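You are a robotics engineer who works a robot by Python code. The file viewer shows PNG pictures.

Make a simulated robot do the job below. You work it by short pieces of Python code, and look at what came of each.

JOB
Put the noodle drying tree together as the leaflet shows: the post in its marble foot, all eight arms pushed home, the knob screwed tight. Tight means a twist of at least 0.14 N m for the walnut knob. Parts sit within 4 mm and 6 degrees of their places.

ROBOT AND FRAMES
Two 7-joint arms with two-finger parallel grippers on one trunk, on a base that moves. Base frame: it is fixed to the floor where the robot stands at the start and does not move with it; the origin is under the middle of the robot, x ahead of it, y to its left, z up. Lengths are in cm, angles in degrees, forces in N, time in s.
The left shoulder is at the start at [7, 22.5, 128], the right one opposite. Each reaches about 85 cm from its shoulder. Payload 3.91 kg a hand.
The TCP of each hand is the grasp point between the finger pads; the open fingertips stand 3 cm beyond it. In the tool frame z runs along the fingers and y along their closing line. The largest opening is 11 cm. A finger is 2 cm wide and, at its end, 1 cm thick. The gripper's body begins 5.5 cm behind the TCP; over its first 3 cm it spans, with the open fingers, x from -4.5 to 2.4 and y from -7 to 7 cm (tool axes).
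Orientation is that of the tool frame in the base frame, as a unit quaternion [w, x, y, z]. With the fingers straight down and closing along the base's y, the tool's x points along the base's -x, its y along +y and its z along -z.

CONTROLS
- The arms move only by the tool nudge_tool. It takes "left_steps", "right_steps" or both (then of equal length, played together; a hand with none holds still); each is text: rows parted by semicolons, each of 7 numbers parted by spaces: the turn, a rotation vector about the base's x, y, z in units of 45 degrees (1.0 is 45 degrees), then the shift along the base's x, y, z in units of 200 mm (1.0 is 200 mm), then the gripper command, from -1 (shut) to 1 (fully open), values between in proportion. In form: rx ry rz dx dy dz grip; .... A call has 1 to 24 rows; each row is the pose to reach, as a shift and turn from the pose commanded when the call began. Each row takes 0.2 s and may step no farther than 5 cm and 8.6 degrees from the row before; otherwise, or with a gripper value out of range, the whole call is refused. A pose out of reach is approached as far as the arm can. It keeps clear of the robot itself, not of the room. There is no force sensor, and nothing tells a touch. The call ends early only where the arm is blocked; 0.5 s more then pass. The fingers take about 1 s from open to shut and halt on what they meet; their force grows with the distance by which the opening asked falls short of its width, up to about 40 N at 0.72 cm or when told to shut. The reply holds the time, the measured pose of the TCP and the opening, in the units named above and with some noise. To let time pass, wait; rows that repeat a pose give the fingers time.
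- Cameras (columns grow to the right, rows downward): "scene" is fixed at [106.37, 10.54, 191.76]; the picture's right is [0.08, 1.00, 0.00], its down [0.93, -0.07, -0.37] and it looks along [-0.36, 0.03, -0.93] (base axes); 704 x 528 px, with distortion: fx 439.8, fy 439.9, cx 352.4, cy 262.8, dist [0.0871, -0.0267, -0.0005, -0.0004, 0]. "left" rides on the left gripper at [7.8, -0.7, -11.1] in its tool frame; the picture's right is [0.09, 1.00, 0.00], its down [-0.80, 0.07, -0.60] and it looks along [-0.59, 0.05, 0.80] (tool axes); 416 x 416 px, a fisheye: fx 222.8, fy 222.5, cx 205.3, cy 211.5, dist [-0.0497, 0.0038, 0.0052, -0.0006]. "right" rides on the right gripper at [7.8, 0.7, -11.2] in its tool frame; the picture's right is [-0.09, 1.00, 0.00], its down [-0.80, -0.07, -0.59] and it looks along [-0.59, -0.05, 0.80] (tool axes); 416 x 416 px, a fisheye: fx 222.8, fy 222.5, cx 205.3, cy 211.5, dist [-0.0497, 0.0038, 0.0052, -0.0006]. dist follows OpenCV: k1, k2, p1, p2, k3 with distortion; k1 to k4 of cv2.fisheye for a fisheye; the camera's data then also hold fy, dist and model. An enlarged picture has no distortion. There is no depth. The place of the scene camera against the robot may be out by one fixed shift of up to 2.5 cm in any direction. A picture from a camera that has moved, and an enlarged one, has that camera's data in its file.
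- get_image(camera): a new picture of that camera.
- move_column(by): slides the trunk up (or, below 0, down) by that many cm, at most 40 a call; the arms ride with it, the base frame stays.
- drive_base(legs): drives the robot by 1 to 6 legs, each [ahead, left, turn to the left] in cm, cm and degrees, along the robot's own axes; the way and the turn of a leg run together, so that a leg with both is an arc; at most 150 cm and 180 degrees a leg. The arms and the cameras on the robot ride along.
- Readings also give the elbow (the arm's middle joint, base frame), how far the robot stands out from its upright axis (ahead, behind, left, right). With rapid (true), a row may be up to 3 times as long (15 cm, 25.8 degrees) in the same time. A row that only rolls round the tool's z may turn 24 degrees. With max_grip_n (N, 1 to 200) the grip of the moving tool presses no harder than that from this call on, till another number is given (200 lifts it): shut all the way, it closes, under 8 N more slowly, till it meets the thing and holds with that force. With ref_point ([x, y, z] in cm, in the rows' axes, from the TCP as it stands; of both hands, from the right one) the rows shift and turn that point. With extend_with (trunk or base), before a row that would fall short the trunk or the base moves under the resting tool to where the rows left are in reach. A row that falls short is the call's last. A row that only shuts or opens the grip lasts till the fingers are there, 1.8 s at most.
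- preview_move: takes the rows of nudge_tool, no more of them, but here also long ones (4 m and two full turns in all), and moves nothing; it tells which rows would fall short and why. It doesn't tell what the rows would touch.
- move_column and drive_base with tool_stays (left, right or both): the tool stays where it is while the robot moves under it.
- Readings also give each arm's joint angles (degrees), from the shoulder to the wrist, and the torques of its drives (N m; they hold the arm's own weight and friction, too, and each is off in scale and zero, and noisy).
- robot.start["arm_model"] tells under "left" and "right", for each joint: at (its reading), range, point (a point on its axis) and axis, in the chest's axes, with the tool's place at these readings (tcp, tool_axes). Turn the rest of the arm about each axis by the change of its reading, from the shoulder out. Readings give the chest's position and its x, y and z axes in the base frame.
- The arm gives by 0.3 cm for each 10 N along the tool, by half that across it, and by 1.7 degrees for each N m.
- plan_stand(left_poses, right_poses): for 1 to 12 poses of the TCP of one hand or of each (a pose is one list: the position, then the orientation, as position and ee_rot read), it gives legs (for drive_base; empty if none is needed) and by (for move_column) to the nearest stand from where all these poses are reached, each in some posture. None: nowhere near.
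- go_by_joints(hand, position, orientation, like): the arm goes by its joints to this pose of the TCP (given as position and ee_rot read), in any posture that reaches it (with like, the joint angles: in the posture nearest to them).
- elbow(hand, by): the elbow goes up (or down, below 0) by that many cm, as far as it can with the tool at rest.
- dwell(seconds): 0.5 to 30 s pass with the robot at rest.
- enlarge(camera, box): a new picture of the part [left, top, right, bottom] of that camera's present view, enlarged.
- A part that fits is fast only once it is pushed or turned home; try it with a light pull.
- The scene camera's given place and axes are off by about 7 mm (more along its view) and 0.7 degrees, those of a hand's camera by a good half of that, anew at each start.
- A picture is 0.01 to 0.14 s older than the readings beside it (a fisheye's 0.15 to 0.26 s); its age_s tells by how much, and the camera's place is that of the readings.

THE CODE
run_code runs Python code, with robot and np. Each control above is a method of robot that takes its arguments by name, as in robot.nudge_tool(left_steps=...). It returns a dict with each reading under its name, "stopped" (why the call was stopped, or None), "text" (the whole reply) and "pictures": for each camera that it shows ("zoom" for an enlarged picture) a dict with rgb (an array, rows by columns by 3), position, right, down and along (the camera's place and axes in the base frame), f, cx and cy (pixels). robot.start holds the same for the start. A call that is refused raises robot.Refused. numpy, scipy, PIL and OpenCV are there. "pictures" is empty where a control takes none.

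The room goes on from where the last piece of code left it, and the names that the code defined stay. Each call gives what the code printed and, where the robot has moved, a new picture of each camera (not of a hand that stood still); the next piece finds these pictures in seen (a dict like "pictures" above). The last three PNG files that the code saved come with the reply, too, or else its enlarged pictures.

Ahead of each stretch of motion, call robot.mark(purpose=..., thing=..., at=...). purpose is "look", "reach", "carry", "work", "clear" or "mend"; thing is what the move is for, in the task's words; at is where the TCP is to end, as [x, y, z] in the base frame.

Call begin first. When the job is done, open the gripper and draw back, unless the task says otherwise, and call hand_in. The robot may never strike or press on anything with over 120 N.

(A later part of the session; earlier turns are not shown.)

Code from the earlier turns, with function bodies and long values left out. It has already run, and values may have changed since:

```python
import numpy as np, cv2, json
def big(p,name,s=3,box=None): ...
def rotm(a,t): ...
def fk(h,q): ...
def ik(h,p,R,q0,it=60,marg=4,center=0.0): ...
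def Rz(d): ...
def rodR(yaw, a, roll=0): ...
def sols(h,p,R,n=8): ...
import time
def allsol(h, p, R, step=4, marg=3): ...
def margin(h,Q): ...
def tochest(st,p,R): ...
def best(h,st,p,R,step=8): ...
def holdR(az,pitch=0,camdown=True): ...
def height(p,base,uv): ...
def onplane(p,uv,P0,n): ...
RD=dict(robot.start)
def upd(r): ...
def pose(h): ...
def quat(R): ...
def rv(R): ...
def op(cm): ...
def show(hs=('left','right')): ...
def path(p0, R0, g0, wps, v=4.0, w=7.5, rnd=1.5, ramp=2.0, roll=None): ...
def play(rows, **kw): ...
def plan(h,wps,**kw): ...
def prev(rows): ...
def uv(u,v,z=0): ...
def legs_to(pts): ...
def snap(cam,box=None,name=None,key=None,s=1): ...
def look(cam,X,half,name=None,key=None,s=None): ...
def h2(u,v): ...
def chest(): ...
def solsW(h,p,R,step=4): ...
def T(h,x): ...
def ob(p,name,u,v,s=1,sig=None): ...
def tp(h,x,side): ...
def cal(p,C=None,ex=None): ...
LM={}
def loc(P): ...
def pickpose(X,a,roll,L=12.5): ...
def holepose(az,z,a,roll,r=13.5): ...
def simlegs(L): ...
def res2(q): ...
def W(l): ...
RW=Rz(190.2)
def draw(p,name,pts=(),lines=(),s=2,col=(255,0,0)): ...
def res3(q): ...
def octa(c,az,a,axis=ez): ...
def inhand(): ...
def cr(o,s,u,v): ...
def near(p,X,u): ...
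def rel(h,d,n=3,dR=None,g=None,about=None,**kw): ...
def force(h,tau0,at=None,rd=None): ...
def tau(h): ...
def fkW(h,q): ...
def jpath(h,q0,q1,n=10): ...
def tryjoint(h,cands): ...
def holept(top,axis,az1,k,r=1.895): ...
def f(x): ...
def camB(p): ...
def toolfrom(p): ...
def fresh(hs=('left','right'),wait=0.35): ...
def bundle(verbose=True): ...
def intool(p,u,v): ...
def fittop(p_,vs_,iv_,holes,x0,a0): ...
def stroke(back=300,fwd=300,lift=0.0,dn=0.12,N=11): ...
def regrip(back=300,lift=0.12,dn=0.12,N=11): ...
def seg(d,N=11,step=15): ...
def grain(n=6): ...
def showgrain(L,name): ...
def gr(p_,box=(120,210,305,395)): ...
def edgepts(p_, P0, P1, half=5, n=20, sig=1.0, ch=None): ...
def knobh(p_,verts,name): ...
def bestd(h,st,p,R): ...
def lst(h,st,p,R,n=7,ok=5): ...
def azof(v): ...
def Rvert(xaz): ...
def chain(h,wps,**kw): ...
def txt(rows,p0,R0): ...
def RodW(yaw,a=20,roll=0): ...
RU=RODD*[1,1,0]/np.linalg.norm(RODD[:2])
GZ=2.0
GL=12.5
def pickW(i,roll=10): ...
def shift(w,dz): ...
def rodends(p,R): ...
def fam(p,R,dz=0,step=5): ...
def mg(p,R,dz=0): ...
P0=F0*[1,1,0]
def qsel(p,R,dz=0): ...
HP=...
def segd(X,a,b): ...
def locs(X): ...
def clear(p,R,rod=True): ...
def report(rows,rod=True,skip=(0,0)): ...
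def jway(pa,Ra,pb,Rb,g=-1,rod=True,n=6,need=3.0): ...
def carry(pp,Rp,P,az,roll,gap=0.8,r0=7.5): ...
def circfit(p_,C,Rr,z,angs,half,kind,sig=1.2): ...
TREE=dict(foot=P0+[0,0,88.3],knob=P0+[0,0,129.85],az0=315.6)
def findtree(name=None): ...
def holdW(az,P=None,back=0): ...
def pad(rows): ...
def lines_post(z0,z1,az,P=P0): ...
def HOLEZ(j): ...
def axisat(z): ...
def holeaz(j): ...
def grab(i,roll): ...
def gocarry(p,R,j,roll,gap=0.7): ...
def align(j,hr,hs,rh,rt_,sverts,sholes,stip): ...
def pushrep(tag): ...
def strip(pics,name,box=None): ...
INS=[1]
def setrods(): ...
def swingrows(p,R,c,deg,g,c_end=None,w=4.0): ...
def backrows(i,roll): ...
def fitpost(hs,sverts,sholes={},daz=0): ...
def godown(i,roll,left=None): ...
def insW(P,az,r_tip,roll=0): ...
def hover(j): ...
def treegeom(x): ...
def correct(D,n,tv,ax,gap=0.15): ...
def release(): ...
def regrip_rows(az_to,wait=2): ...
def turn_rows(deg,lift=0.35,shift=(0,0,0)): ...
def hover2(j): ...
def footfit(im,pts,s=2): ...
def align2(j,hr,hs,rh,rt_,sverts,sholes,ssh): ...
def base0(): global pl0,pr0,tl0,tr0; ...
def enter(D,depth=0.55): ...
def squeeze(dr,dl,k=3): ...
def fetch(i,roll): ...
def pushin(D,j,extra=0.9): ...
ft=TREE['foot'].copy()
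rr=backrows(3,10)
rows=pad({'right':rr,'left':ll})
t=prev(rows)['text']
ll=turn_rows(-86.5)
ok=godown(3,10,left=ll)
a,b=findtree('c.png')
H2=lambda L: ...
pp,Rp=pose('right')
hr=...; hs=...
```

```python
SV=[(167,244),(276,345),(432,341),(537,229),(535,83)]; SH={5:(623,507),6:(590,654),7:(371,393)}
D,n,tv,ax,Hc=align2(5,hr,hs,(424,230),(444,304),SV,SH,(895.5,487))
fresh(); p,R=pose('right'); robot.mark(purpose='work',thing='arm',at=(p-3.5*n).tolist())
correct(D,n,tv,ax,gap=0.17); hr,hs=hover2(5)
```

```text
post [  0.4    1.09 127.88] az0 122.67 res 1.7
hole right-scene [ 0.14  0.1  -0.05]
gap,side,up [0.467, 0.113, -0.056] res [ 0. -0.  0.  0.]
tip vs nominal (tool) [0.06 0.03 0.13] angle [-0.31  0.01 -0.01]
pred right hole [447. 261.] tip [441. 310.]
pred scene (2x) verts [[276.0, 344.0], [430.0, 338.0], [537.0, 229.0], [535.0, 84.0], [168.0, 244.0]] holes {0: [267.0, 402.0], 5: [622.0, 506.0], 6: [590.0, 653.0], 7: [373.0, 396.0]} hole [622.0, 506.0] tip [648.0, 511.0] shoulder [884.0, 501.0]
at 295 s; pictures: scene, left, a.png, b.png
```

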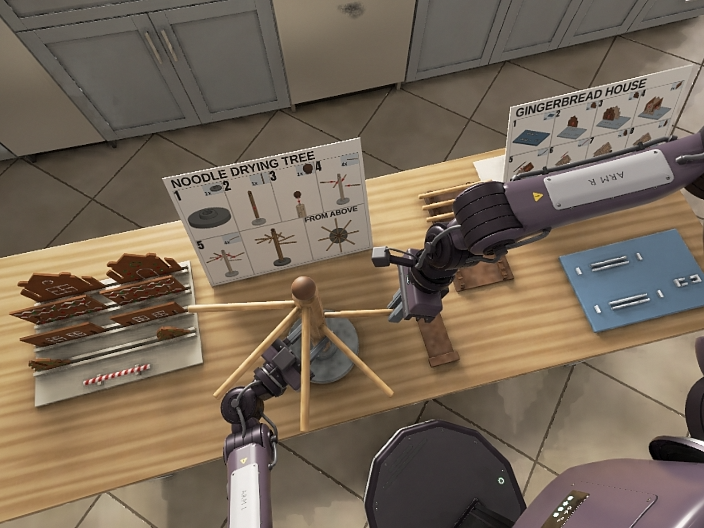

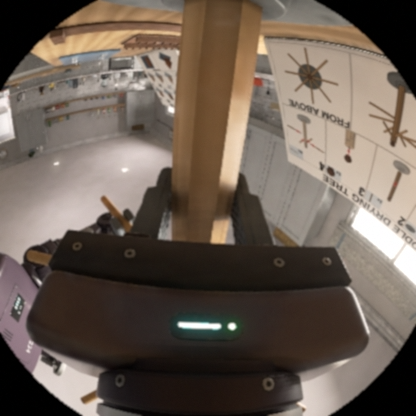

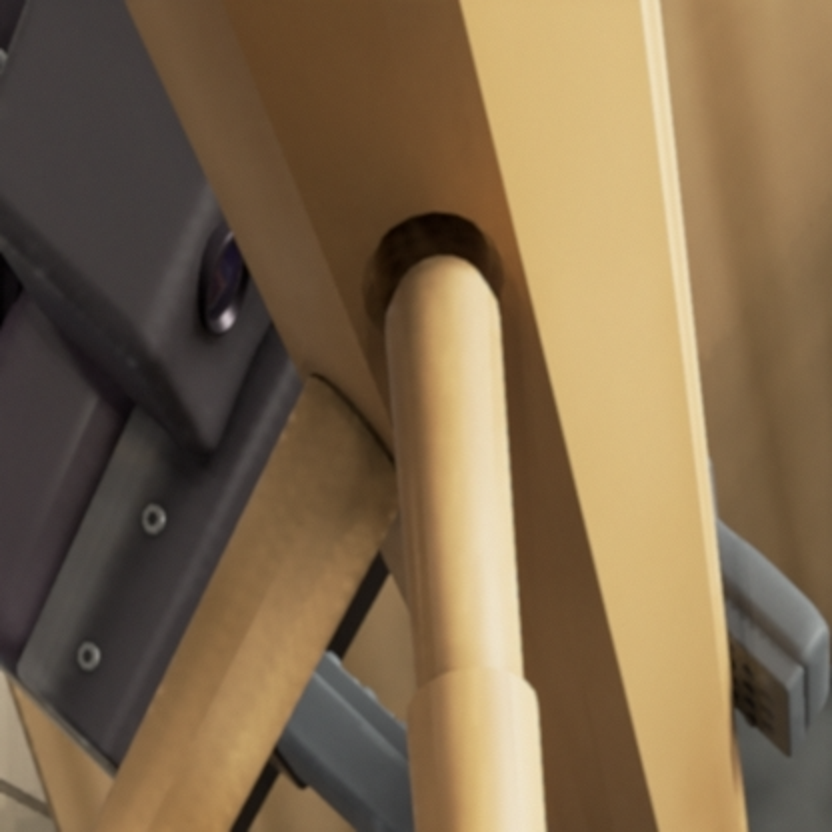

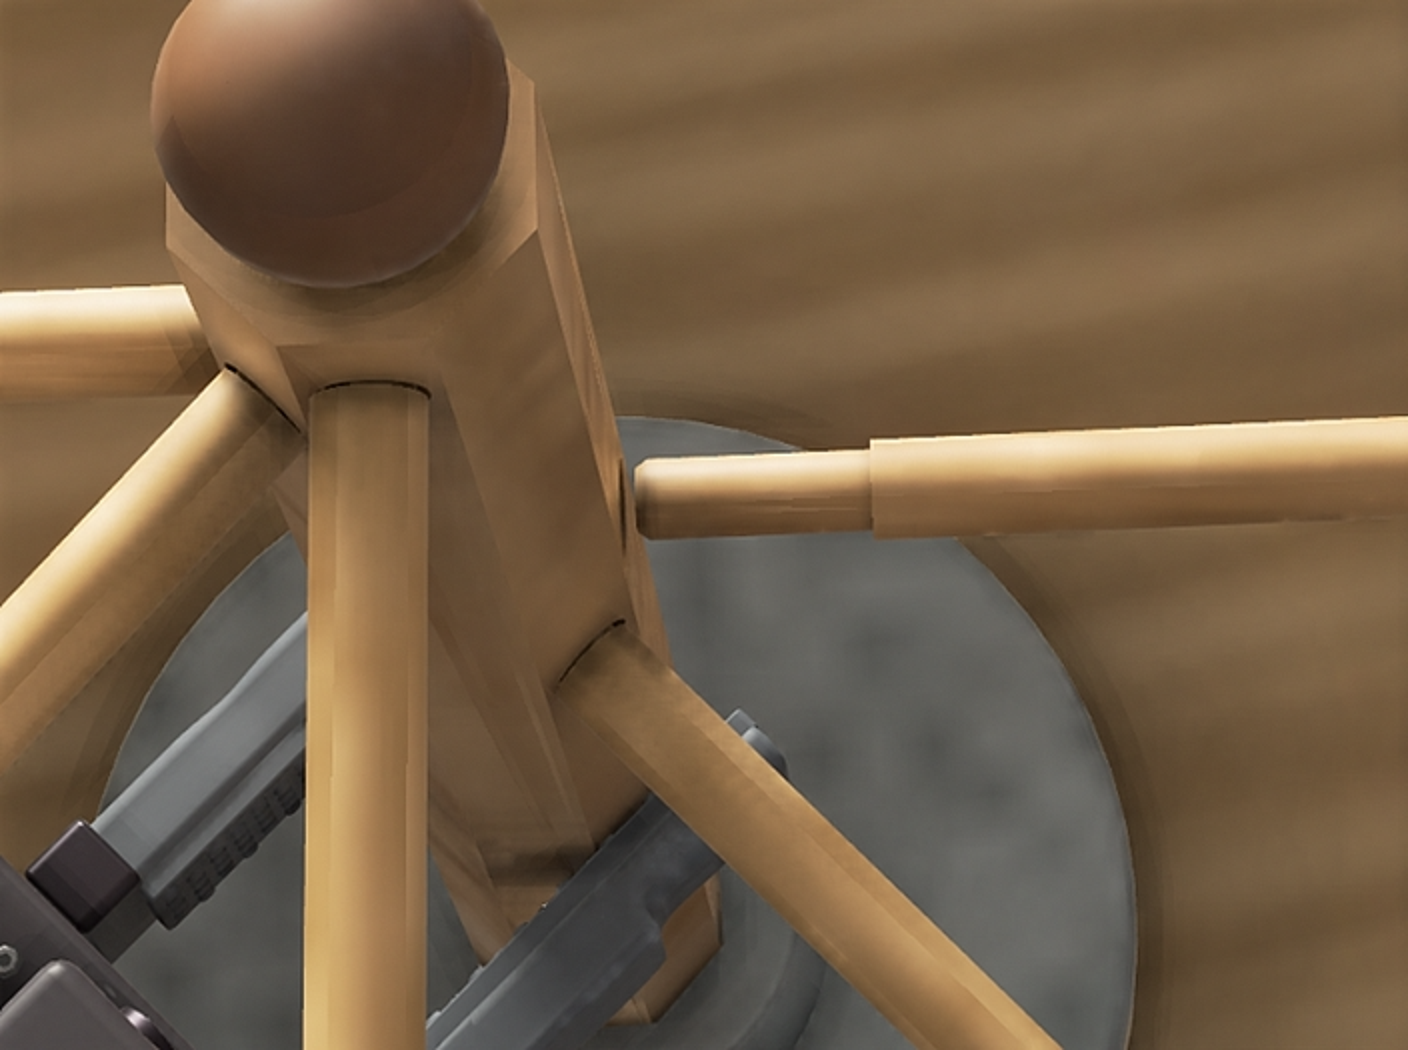

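```python
D,n,tv,ax,Hc=align2(5,hr,hs,(434.5,289),(444,304),SV,SH,(872,488.5))
if abs(D[1])<0.12 and abs(D[2])<0.12: hr,hs=pushin(D,5,extra=0.7)
```

```text
post [  0.4    1.09 127.88] az0 122.67 res 1.7
hole right-scene [ 0.15  0.1  -0.05]
gap,side,up [0.172, 0.089, 0.072] res [-0.09  0.07 -0.22 -0.3 ]
tip vs nominal (tool) [0.09 0.03 0.22] angle [-0.36  0.01  0.1 ]
entered moved [ 0.73 -0.25 -0.09] F [-2.14  0.22  1.9 ] | left moved [0. 0. 0.] F [-0.23  1.4  -0.73]
home moved [ 3.29 -0.2  -0.14] F [ 8.31  0.31 -0.11] | left moved [0.08 0.11 0.13] F [-4.96 -0.23  1.84]
pred right hole [490. 721.] tip [441. 310.]
pred scene (2x) verts [[276.0, 344.0], [430.0, 338.0], [537.0, 229.0], [535.0, 84.0], [168.0, 244.0]] holes {0: [267.0, 402.0], 5: [622.0, 506.0], 6: [590.0, 653.0], 7: [373.0, 396.0]} hole [622.0, 506.0] tip [379.0, 534.0] shoulder [614.0, 523.0]
at 298 s; pictures: scene, right, left, a.png, b.png
```

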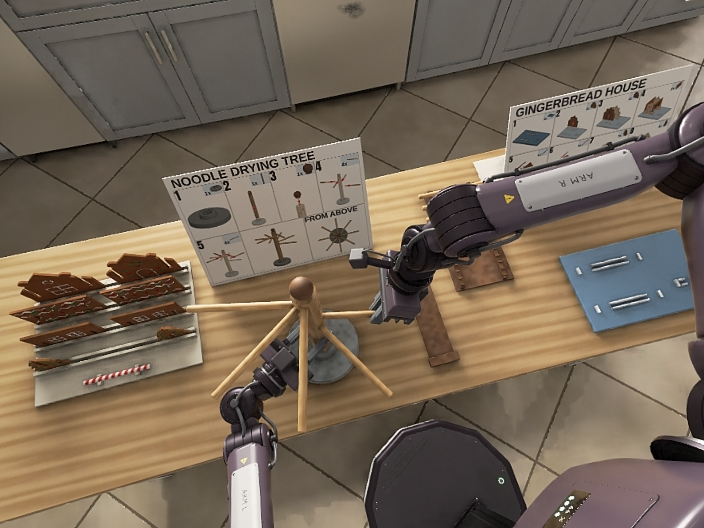

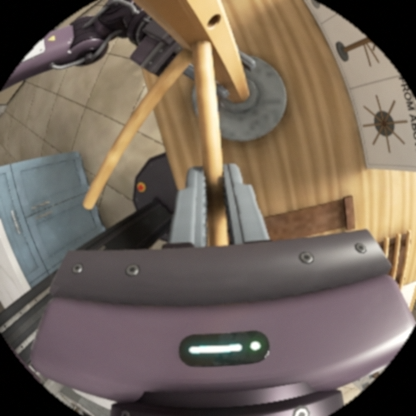

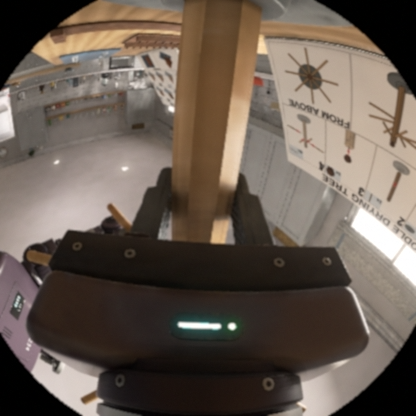

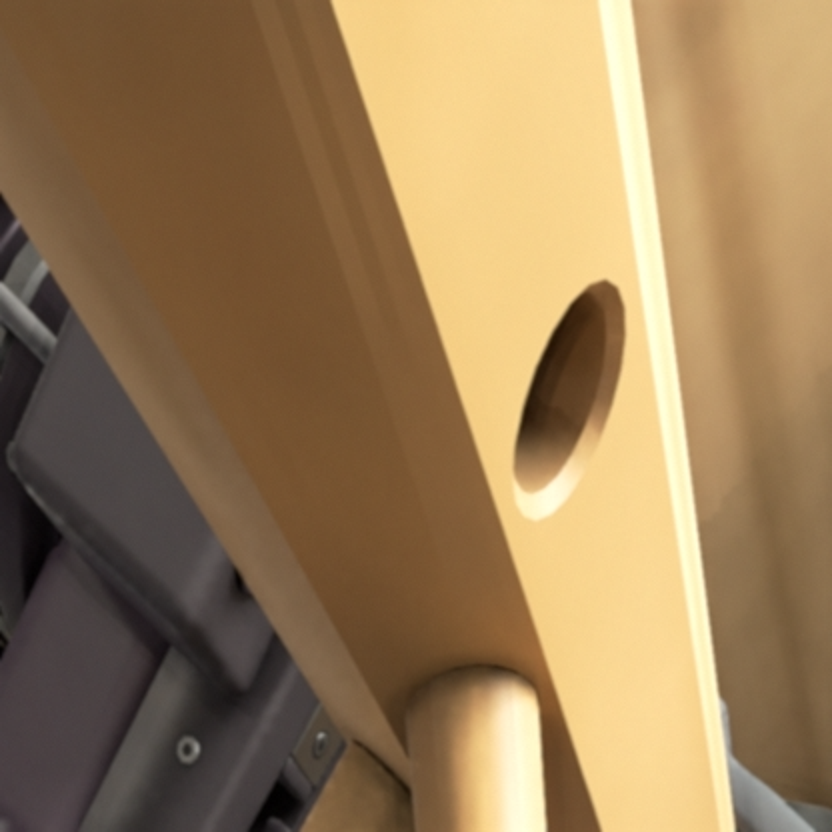

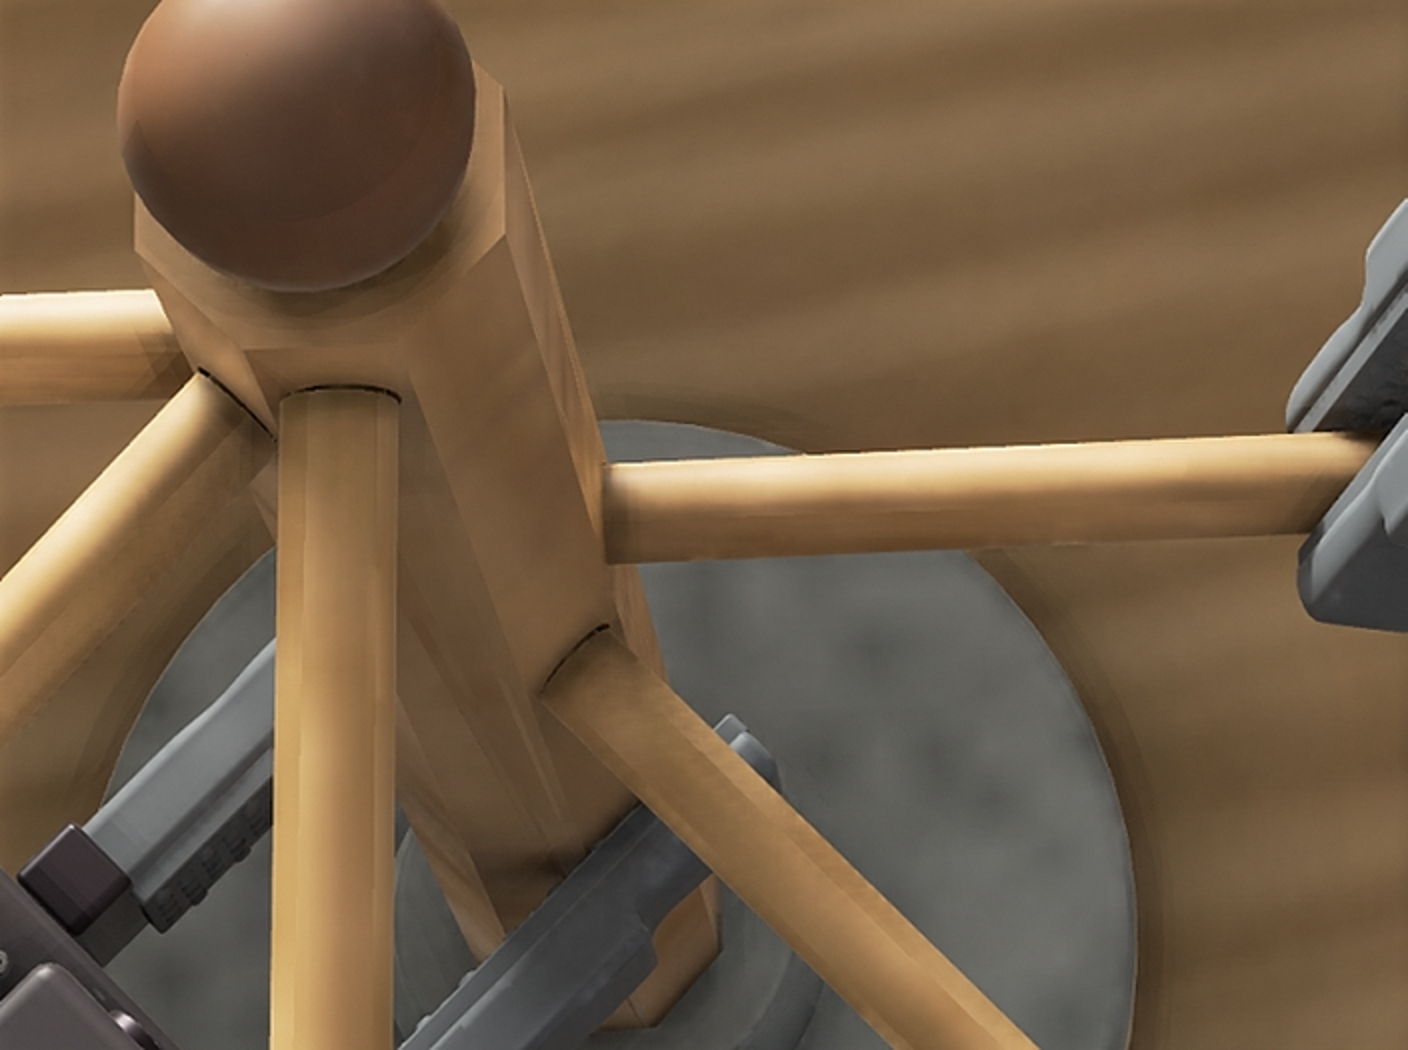

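```python
release(); INS.append(5); setrods()
ft=TREE['foot'].copy(); a,b=findtree(); TREE['foot']=ft; big(b,'b.png',2)
print(GL,GZ,loc(P0+RU),HP)
def carry(pp,Rp,P,az,roll,gap=0.8,r0=7.5):
    pa=pp+[0,0,6]-RU*4.0; pe,Re=insW(P,az,r0,roll); pf,_=insW(P,az,1.895+gap,roll)
    return [(pp+[0,0,0.7]-RU*0.3,Rp,-1),(pp+[0,0,1.3]-RU*2.4,Rp,-1),(pp+[0,0,3]-RU*3.8,Rp,-1),(pa,Rp,-1)]+jway(pa,Rp,pe,Re)+[(pe,Re,-1),(pf,Re,-1)]
for i,roll in((2,10),(2,14),(1,14),(1,18),(0,18),(0,22)):
    p,R=pickW(i,roll); print(i,roll,[round(mg(x,R),1) if len(fam(x,R)) else -1 for x in(p,p+[0,0,1.3]-RU*2.4,p+[0,0,6]-RU*4)],{k:round(float(v),1) for k,v in clear(p,R,False).items()})
p,R=pickW(2,10); w=carry(p,R,axisat(HOLEZ(4)),holeaz(4),-3,0.5); rows=path(p,R,-1,w,v=3,w=8)
for x,Q,g in rows[:8]: print(RW.T@(x-p),round(clear(x,Q)['G'],1),loc(x+3*Q[:,2]))
print([k for k in LM])
```

```text
foot [ 0.37  1.11 88.  ] 2.89 knob [  0.22   1.09 129.85] 0.61
12.5 2.0 [-0.02 -1.    0.  ] [([-1, -2, 3], 0.6), ([-1, 2, 3], 0.6), ([1, -2, 3], 0.6), ([1, 2, 3], 0.6), ([0, -5, -7], 2.8), ([0, 0, -7], 2.8), ([0, 5, -7], 2.8), ([0, -5, -10.5], 3.0), ([0, 0, -10.5], 3.0), ([0, 5, -10.5], 3.0), ([-3, 0, -7], 2.3), ([8.3, 0, -12], 2.5), ([0, 0, -15], 4.5), ([0, 0, -19], 5), ([0, 0, -1], 2.5)]
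2 10 [28, 27, 20] {'post': 32.6, 'rods': 24.5, 'N': 13.2, 'G': 7.8, 'rack': -2.9}
2 14 [36, 35, 23] {'post': 31.8, 'rods': 23.4, 'N': 13.7, 'G': 8.5, 'rack': -3.0}
1 14 [18, 20, 26] {'post': 33.8, 'rods': 26.5, 'N': 12.3, 'G': 6.3, 'rack': -3.0}
1 18 [30, 29, 34] {'post': 33.1, 'rods': 25.4, 'N': 12.7, 'G': 6.8, 'rack': -3.2}
0 18 [-1, -1, 19] {'post': 35.3, 'rods': 28.6, 'N': 11.6, 'G': 5.2, 'rack': -3.2}
0 22 [-1, 13, 28] {'post': 34.4, 'rods': 27.5, 'N': 11.9, 'G': 5.5, 'rack': -3.3}
  bulge [-6  0  0] clear 3.8 [  76.   27. -125.   35.  -63.    4.   51.] [ 110.   47. -121.   87.  -59.   28. -138.]
[0.01 0.52 0.47] 1.3 [ 25.14 -40.27  87.82]
[0.05 2.5  1.78] 0.8 [ 25.18 -38.29  89.13]
[0.08 3.79 4.1 ] 1.1 [ 25.2  -37.    91.45]
[-0.24  4.3   5.99] 1.6 [ 24.89 -36.46  93.33]
[-1.08  5.14  6.73] 2.6 [ 24.04 -35.53  94.04]
[-1.99  6.04  7.3 ] 3.9 [ 23.11 -34.54  94.59]
[-2.91  6.93  7.88] 5.5 [ 22.17 -33.56  95.13]
[-3.79  7.82  8.46] 7.2 [ 21.24 -32.58  95.69]
['blue1', 'blue2', 'butt0', 'butt1', 'butt2', 'butt3', 'butt4', 'butt5', 'butt6', 'butt7', 'gbase', 'gtray', 'hole1', 'hole2', 'hole3', 'knob', 'lbase', 'lbaseR', 'lfoot', 'stud', 'tip0', 'tip1', 'tip6', 'tip7', 'hole0', 'pb-1', 'pb0', 'pb1', 'pb2', 'sock0', 'sock1', 'sock2', 'sock3', 'sock4', 'sock5', 'sock6', 'sock7']
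at 300 s; pictures: scene, right, left, b.png
```

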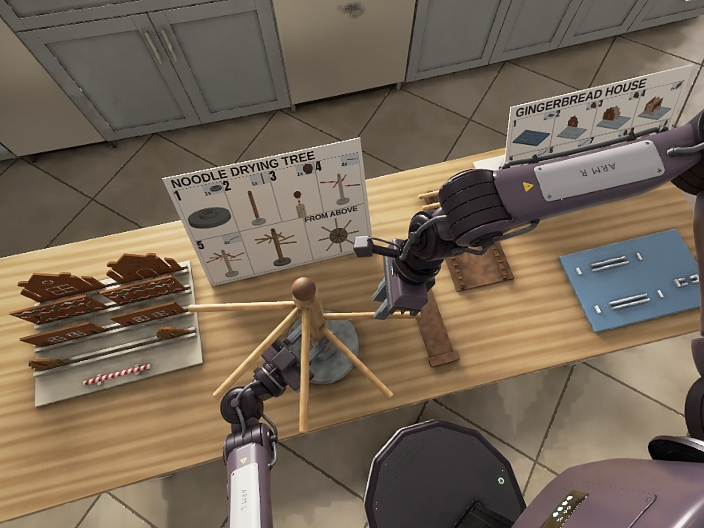

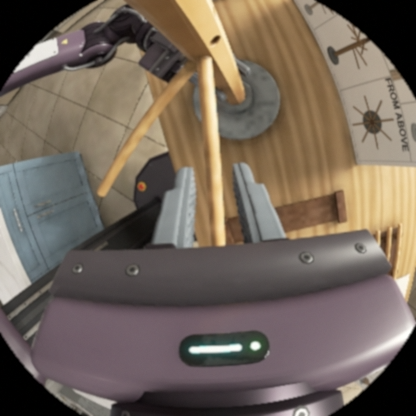

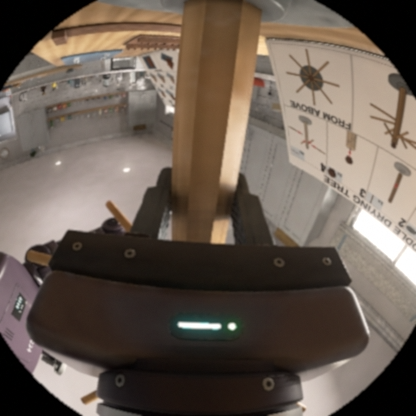

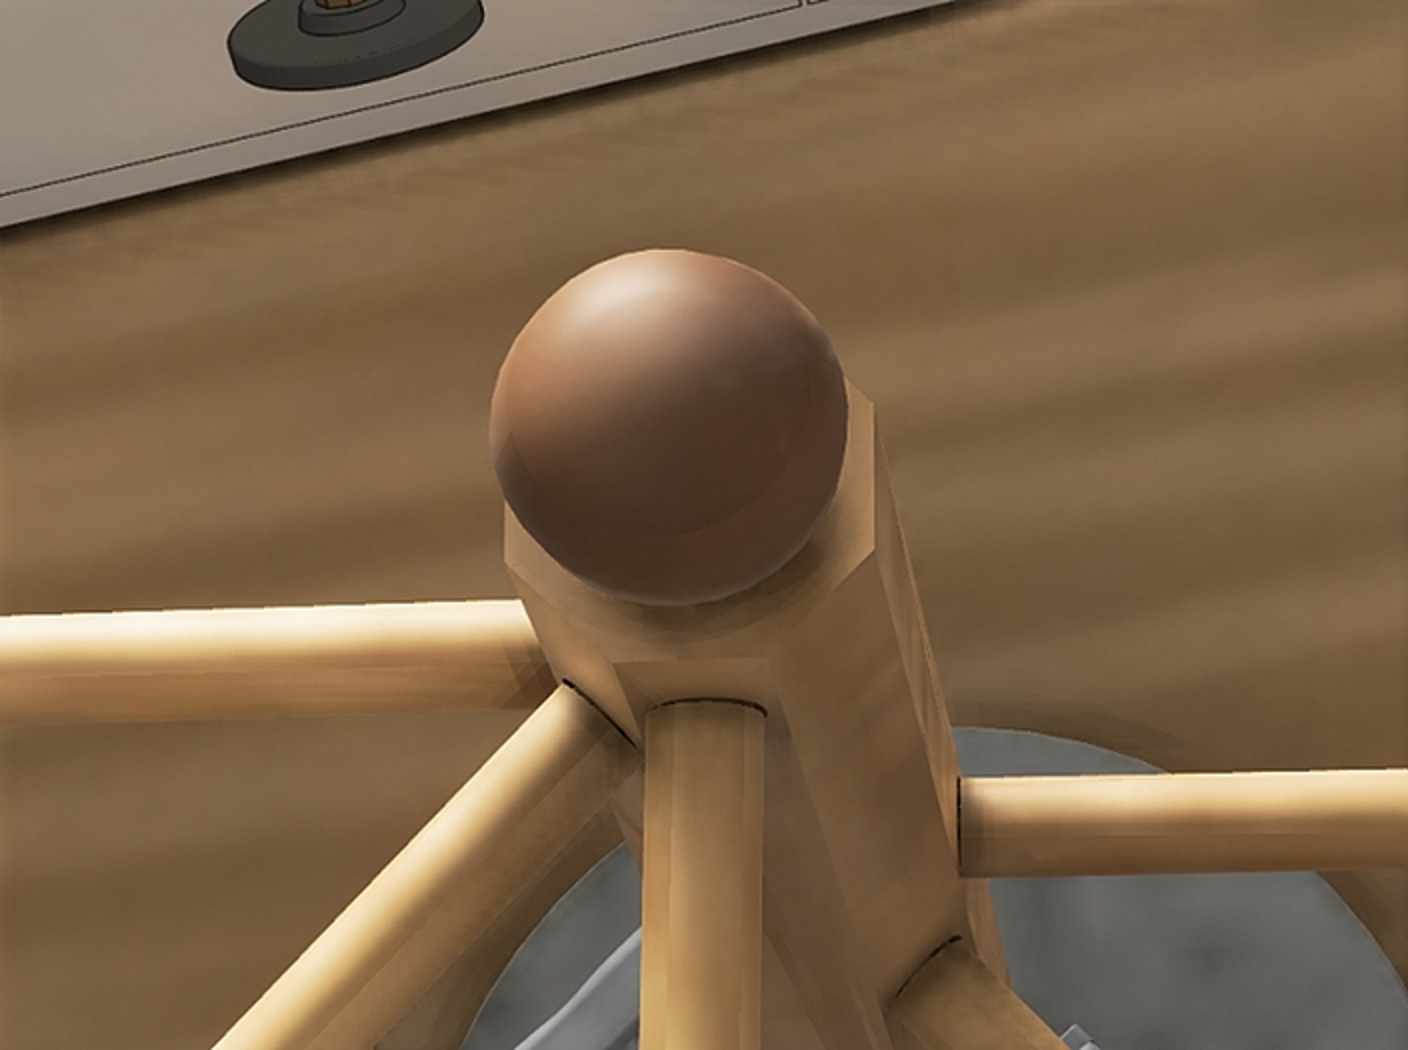

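```python
fitpost(b,H2([(505,561),(612,662),(768,659),(874,548),(873,404)]),{7:H2([(707,711)])[0],5:H2([(960,827)])[0]},0); setrods()
ok=fetch(2,13); print(ok)
z=snap('right',[120,0,300,180]); p,R=toolfrom(z)
u=np.array([.44,0,.898]); o=np.array([21.3,-50.8,86])
draw(z,'a.png',[W(o+u*s) for s in np.arange(0,16,1.0)]+[rodends(p,R)[0]],s=2)
```

```text
post [  0.27   1.08 127.88] az0 121.91 res 3.1 tilt 0.23 holes [122, 77, 32, 347, 302, 257, 212, 167]
  bulge [0 0 3] clear 2.8 [ 117.   49. -118.  114.  -53.   17.  -66.] [  77.   35. -122.   48.  -60.   -6.   54.]
24 {'post': 6.4, 'rods': 2.6, 'N': 8.0, 'G': 13.1, 'rack': 3.8}
every row is in reach
pick error [-0.22  0.11 -0.06]
grip 1.07 [-0.13  0.14 -0.01]
True
at 308 s; pictures: scene, right, left, a.png
```

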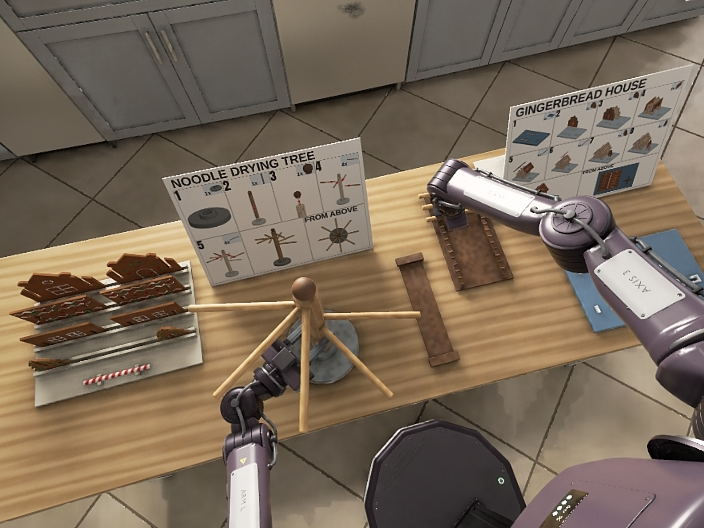

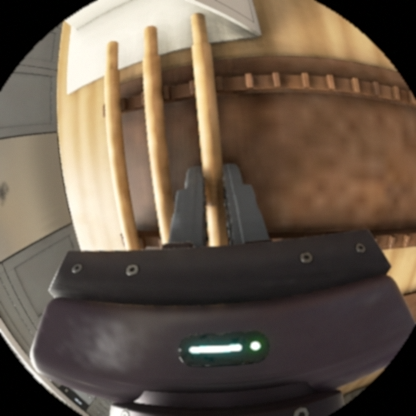

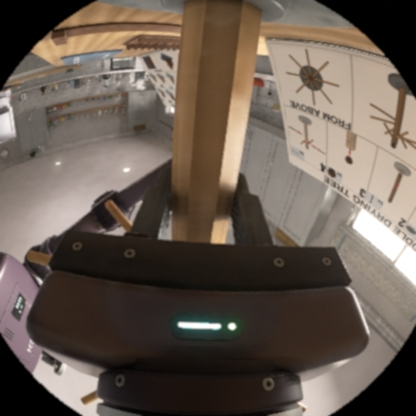

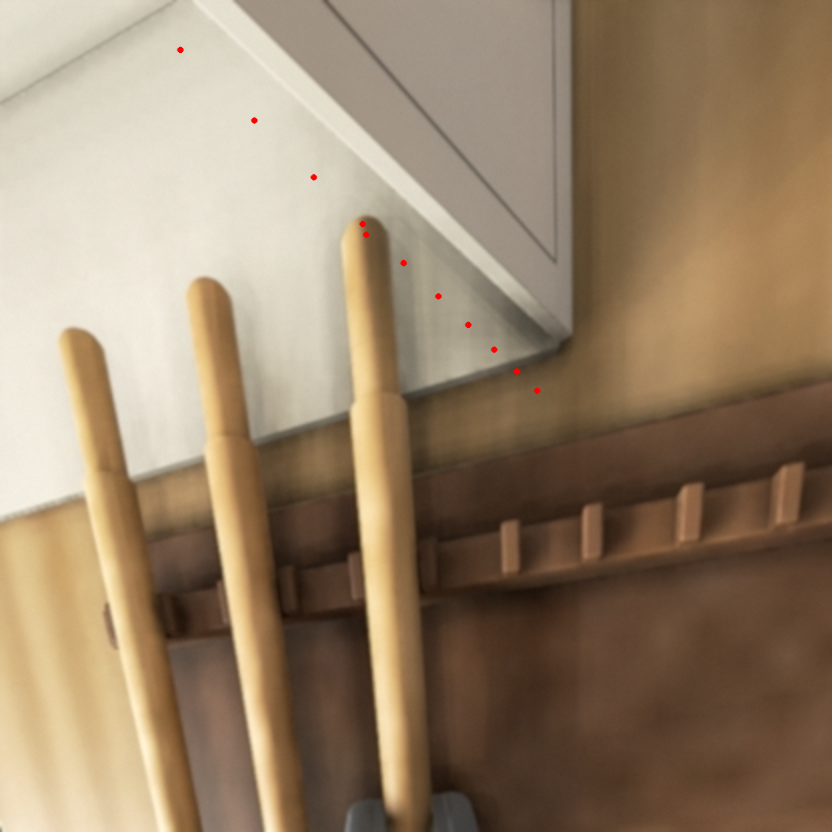

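```python
fresh(); pp,Rp=pose('right')
if gocarry(pp,Rp,4,-2,gap=0.5):
    upd(robot.dwell(seconds=0.5)); hr,hs=hover2(4)
```

```text
bulge [-3  0  3] clear 3.0 [  78.   31. -123.   43.  -62.   -3.   54.] [ 109.   47. -118.   87.  -61.   28. -138.]
38 {'post': 6.5, 'rods': 7.6, 'N': 1.9, 'G': 2.5, 'rack': 4.2}
every row is in reach
pred right hole [442. 229.] tip [441. 310.]
pred scene (2x) verts [[349.0, 531.0], [503.0, 526.0], [612.0, 419.0], [612.0, 274.0], [243.0, 429.0]] holes {0: [341.0, 586.0], 5: [697.0, 690.0], 6: [663.0, 835.0], 7: [446.0, 583.0]} hole [640.0, 542.0] tip [684.0, 499.0] shoulder [852.0, 334.0]
at 318 s; pictures: scene, right, left, a.png, b.png
```

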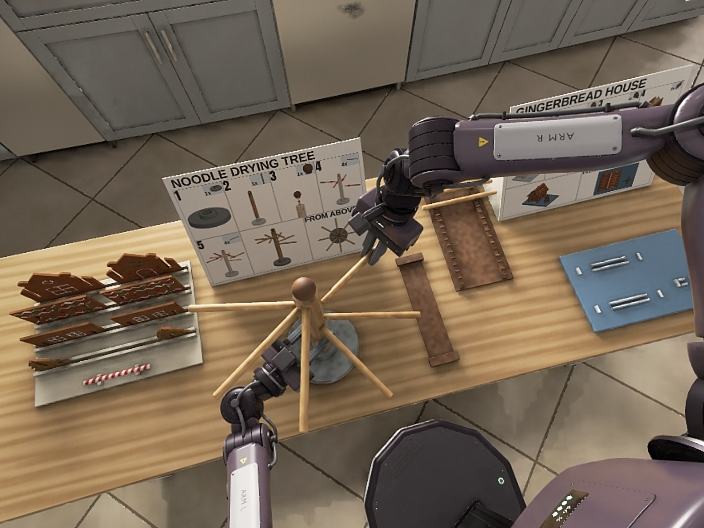

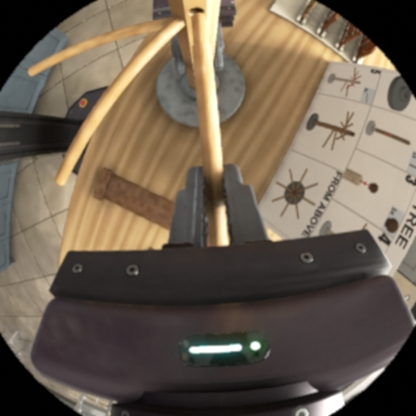

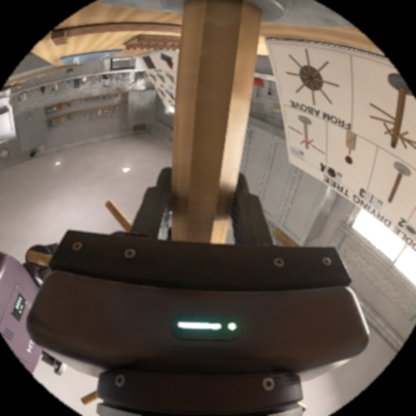

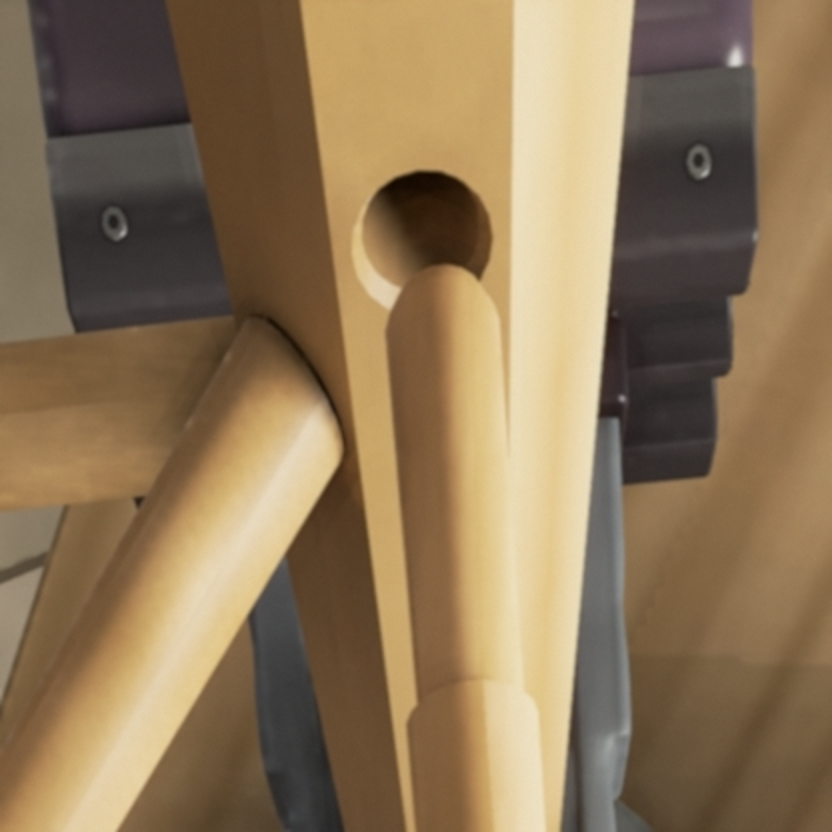

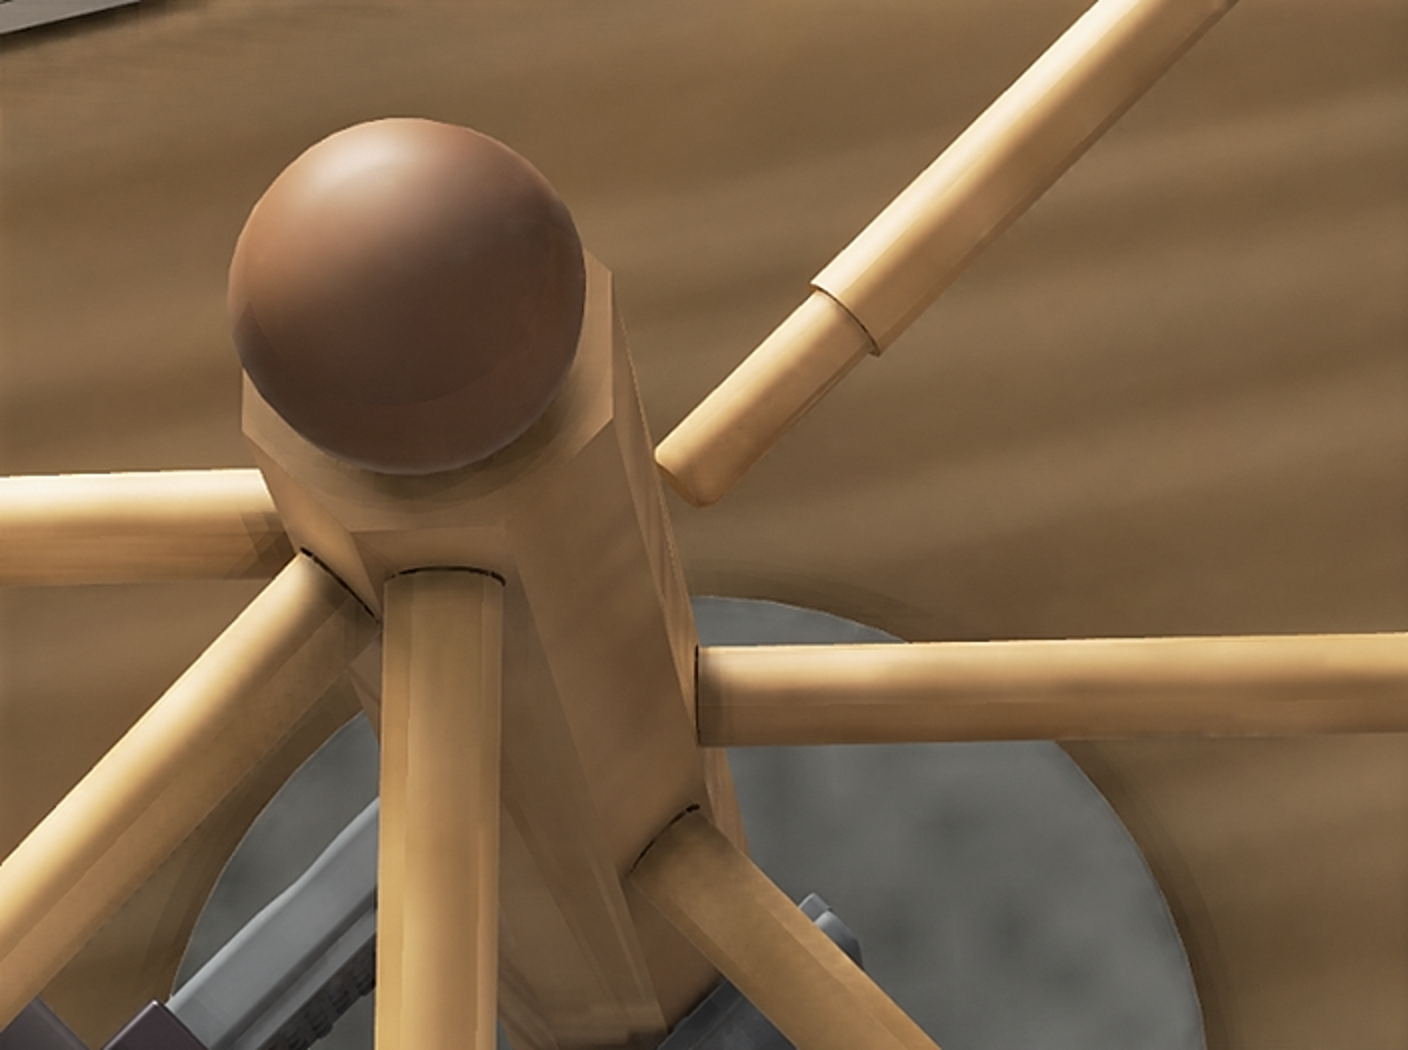

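```python
SV=[(242,430),(350,531),(506,528),(612,417),(611,273)]; SH={5:(699,696),6:(663,840),7:(445,580)}
footfit(hs,[(693,596),(800,606),(905,640),(1060,745),(1150,870),(1203,1030),(362,714),(260,815),(175,990)])
D,n,tv,ax,Hc=align2(4,hr,hs,(421.5,246),(444,314),SV,SH,(846,318.5))
fresh(); p,R=pose('right'); robot.mark(purpose='work',thing='arm',at=(p-3.5*n).tolist())
correct(D,n,tv,ax,gap=0.17); hr,hs=hover2(4)
```

```text
foot [ 0.35  1.09 88.  ] [ 0.01  0.02  0.    0.01 -0.02 -0.03 -0.03  0.01 -0.03]
post [  0.27   1.08 127.88] az0 121.9 res 2.2
hole right-scene [ 0.08  0.16 -0.05]
gap,side,up [0.766, 0.135, 0.401] res [-0.28  0.07 -0.68 -0.42]
tip vs nominal (tool) [-0.02  0.02  0.05] angle [0.27 0.24 0.23]
pred right hole [452. 268.] tip [441. 310.]
pred scene (2x) verts [[349.0, 531.0], [503.0, 526.0], [612.0, 419.0], [612.0, 274.0], [243.0, 429.0]] holes {0: [341.0, 587.0], 5: [698.0, 692.0], 6: [664.0, 837.0], 7: [446.0, 583.0]} hole [641.0, 543.0] tip [650.0, 556.0] shoulder [818.0, 390.0]
at 319 s; pictures: scene, right, left, a.png, b.png
```

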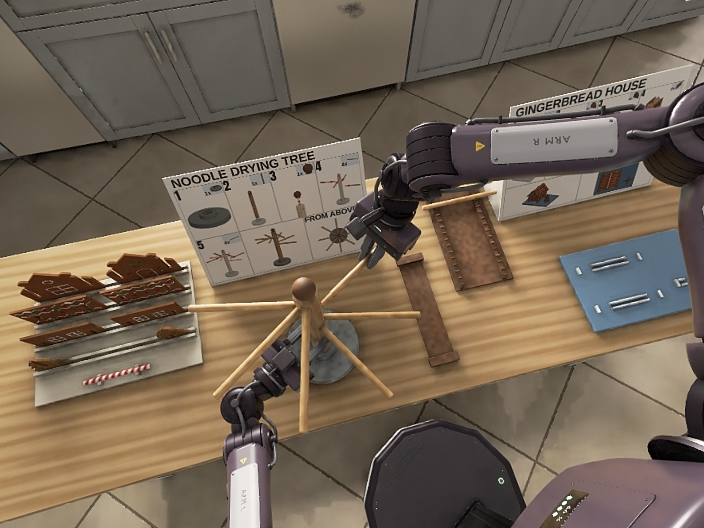

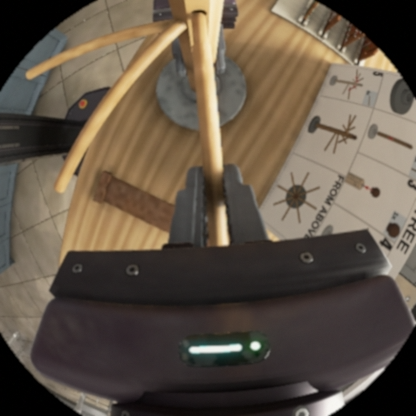

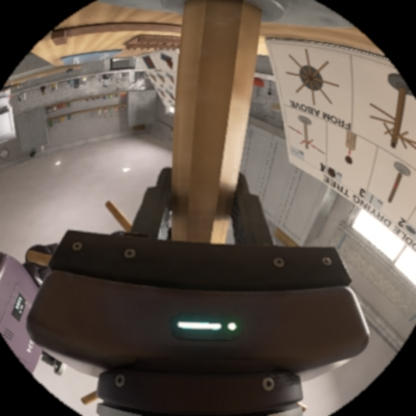

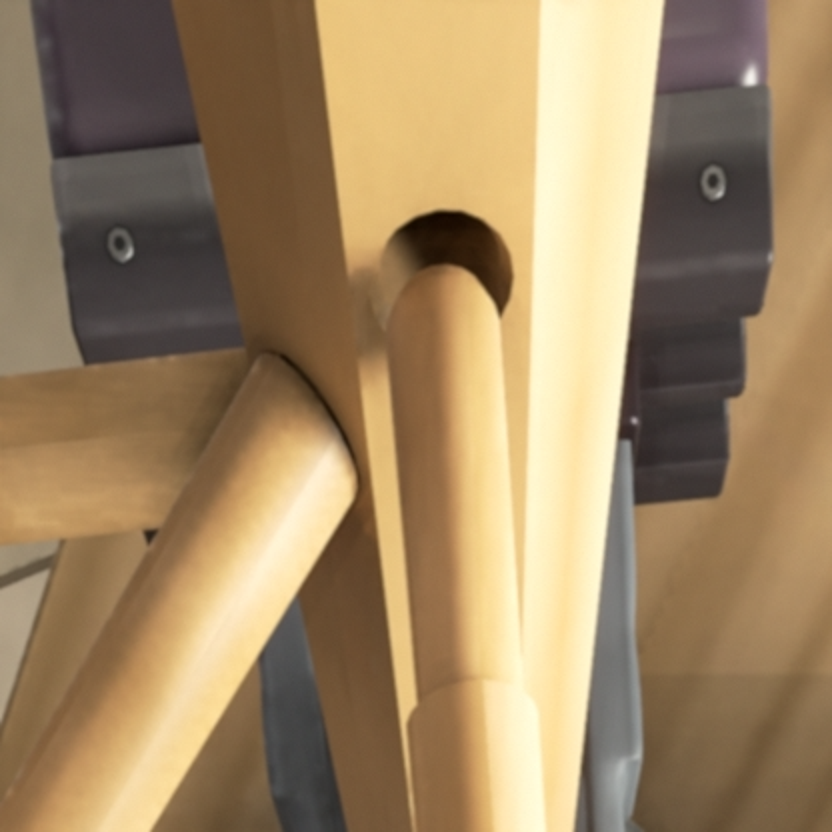

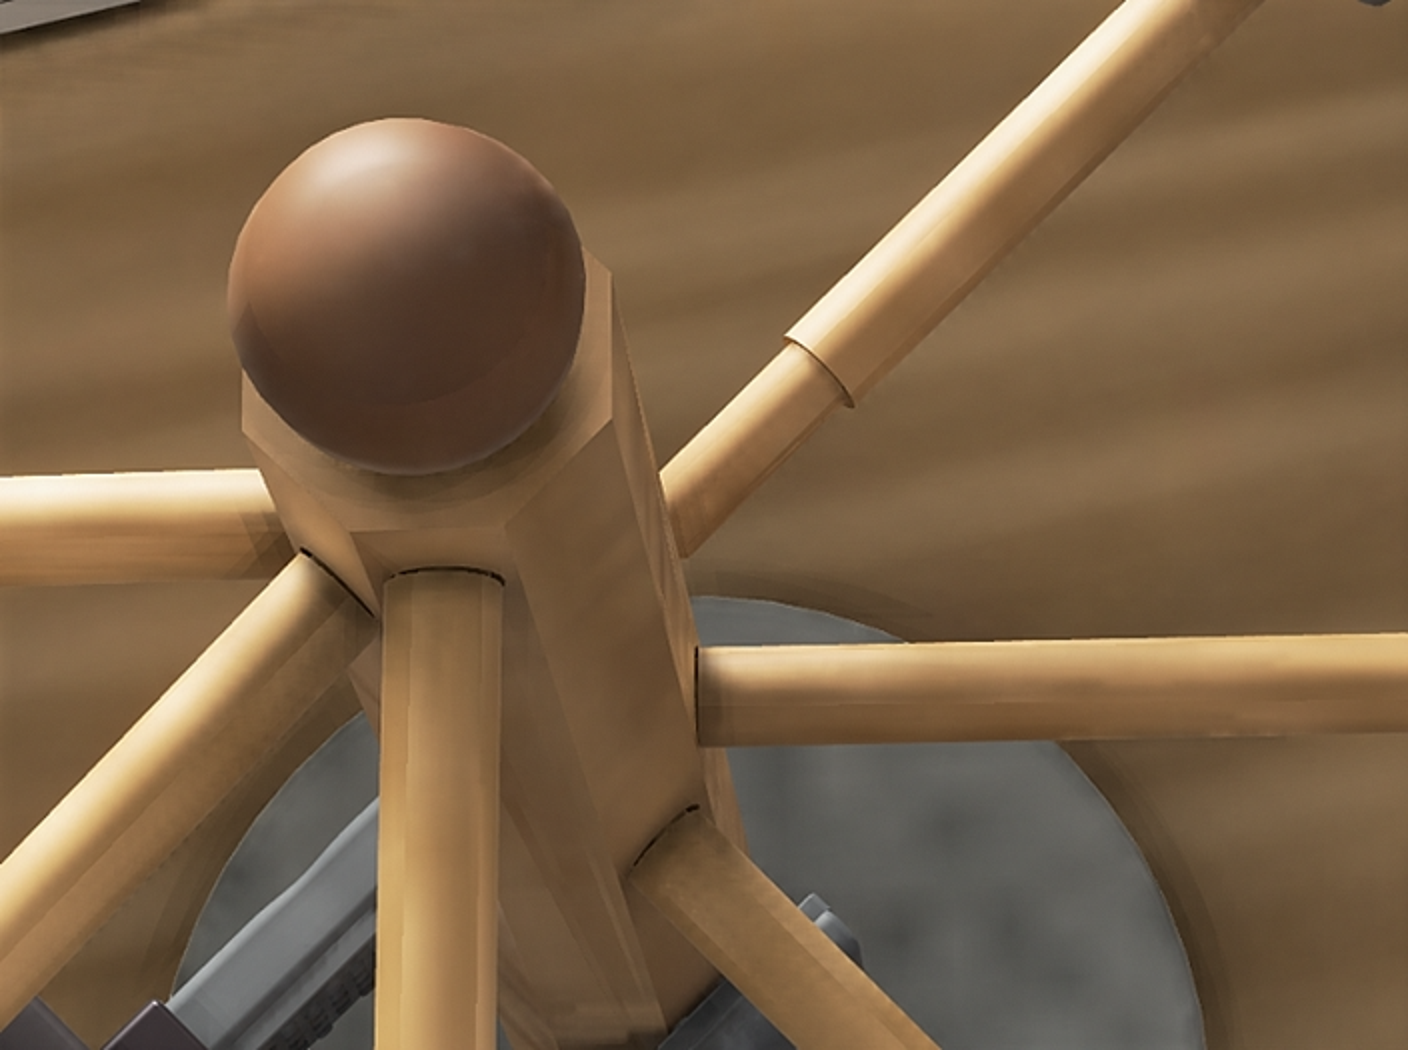

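```python
D,n,tv,ax,Hc=align2(4,hr,hs,(442.5,285),(444,314),SV,SH,(819.5,370.5))
if abs(D[1])<0.12 and abs(D[2])<0.12: hr,hs=pushin(D,4,extra=0.7)
```

```text
post [  0.27   1.08 127.88] az0 121.9 res 2.2
hole right-scene [ 0.02  0.1  -0.05]
gap,side,up [0.159, -0.006, -0.039] res [-0.07  0.02 -0.18 -0.11]
tip vs nominal (tool) [-0.06  0.02 -0.09] angle [0.28 0.25 0.19]
entered moved [ 0.7   0.06 -0.05] F [-0.01  0.32  0.31] | left moved [0. 0. 0.] F [-0.33 -0.22 -0.14]
home moved [3.18 0.06 0.11] F [ 9.36  1.33 -1.05] | left moved [ 0.09  0.11 -0.06] F [-2.86 -1.58  0.5 ]
pred right hole [488. 730.] tip [441. 310.]
pred scene (2x) verts [[349.0, 531.0], [503.0, 526.0], [612.0, 419.0], [612.0, 274.0], [243.0, 429.0]] holes {0: [341.0, 587.0], 5: [698.0, 692.0], 6: [664.0, 837.0], 7: [446.0, 583.0]} hole [641.0, 543.0] tip [465.0, 739.0] shoulder [637.0, 569.0]
at 322 s; pictures: scene, right, left, a.png, b.png
```

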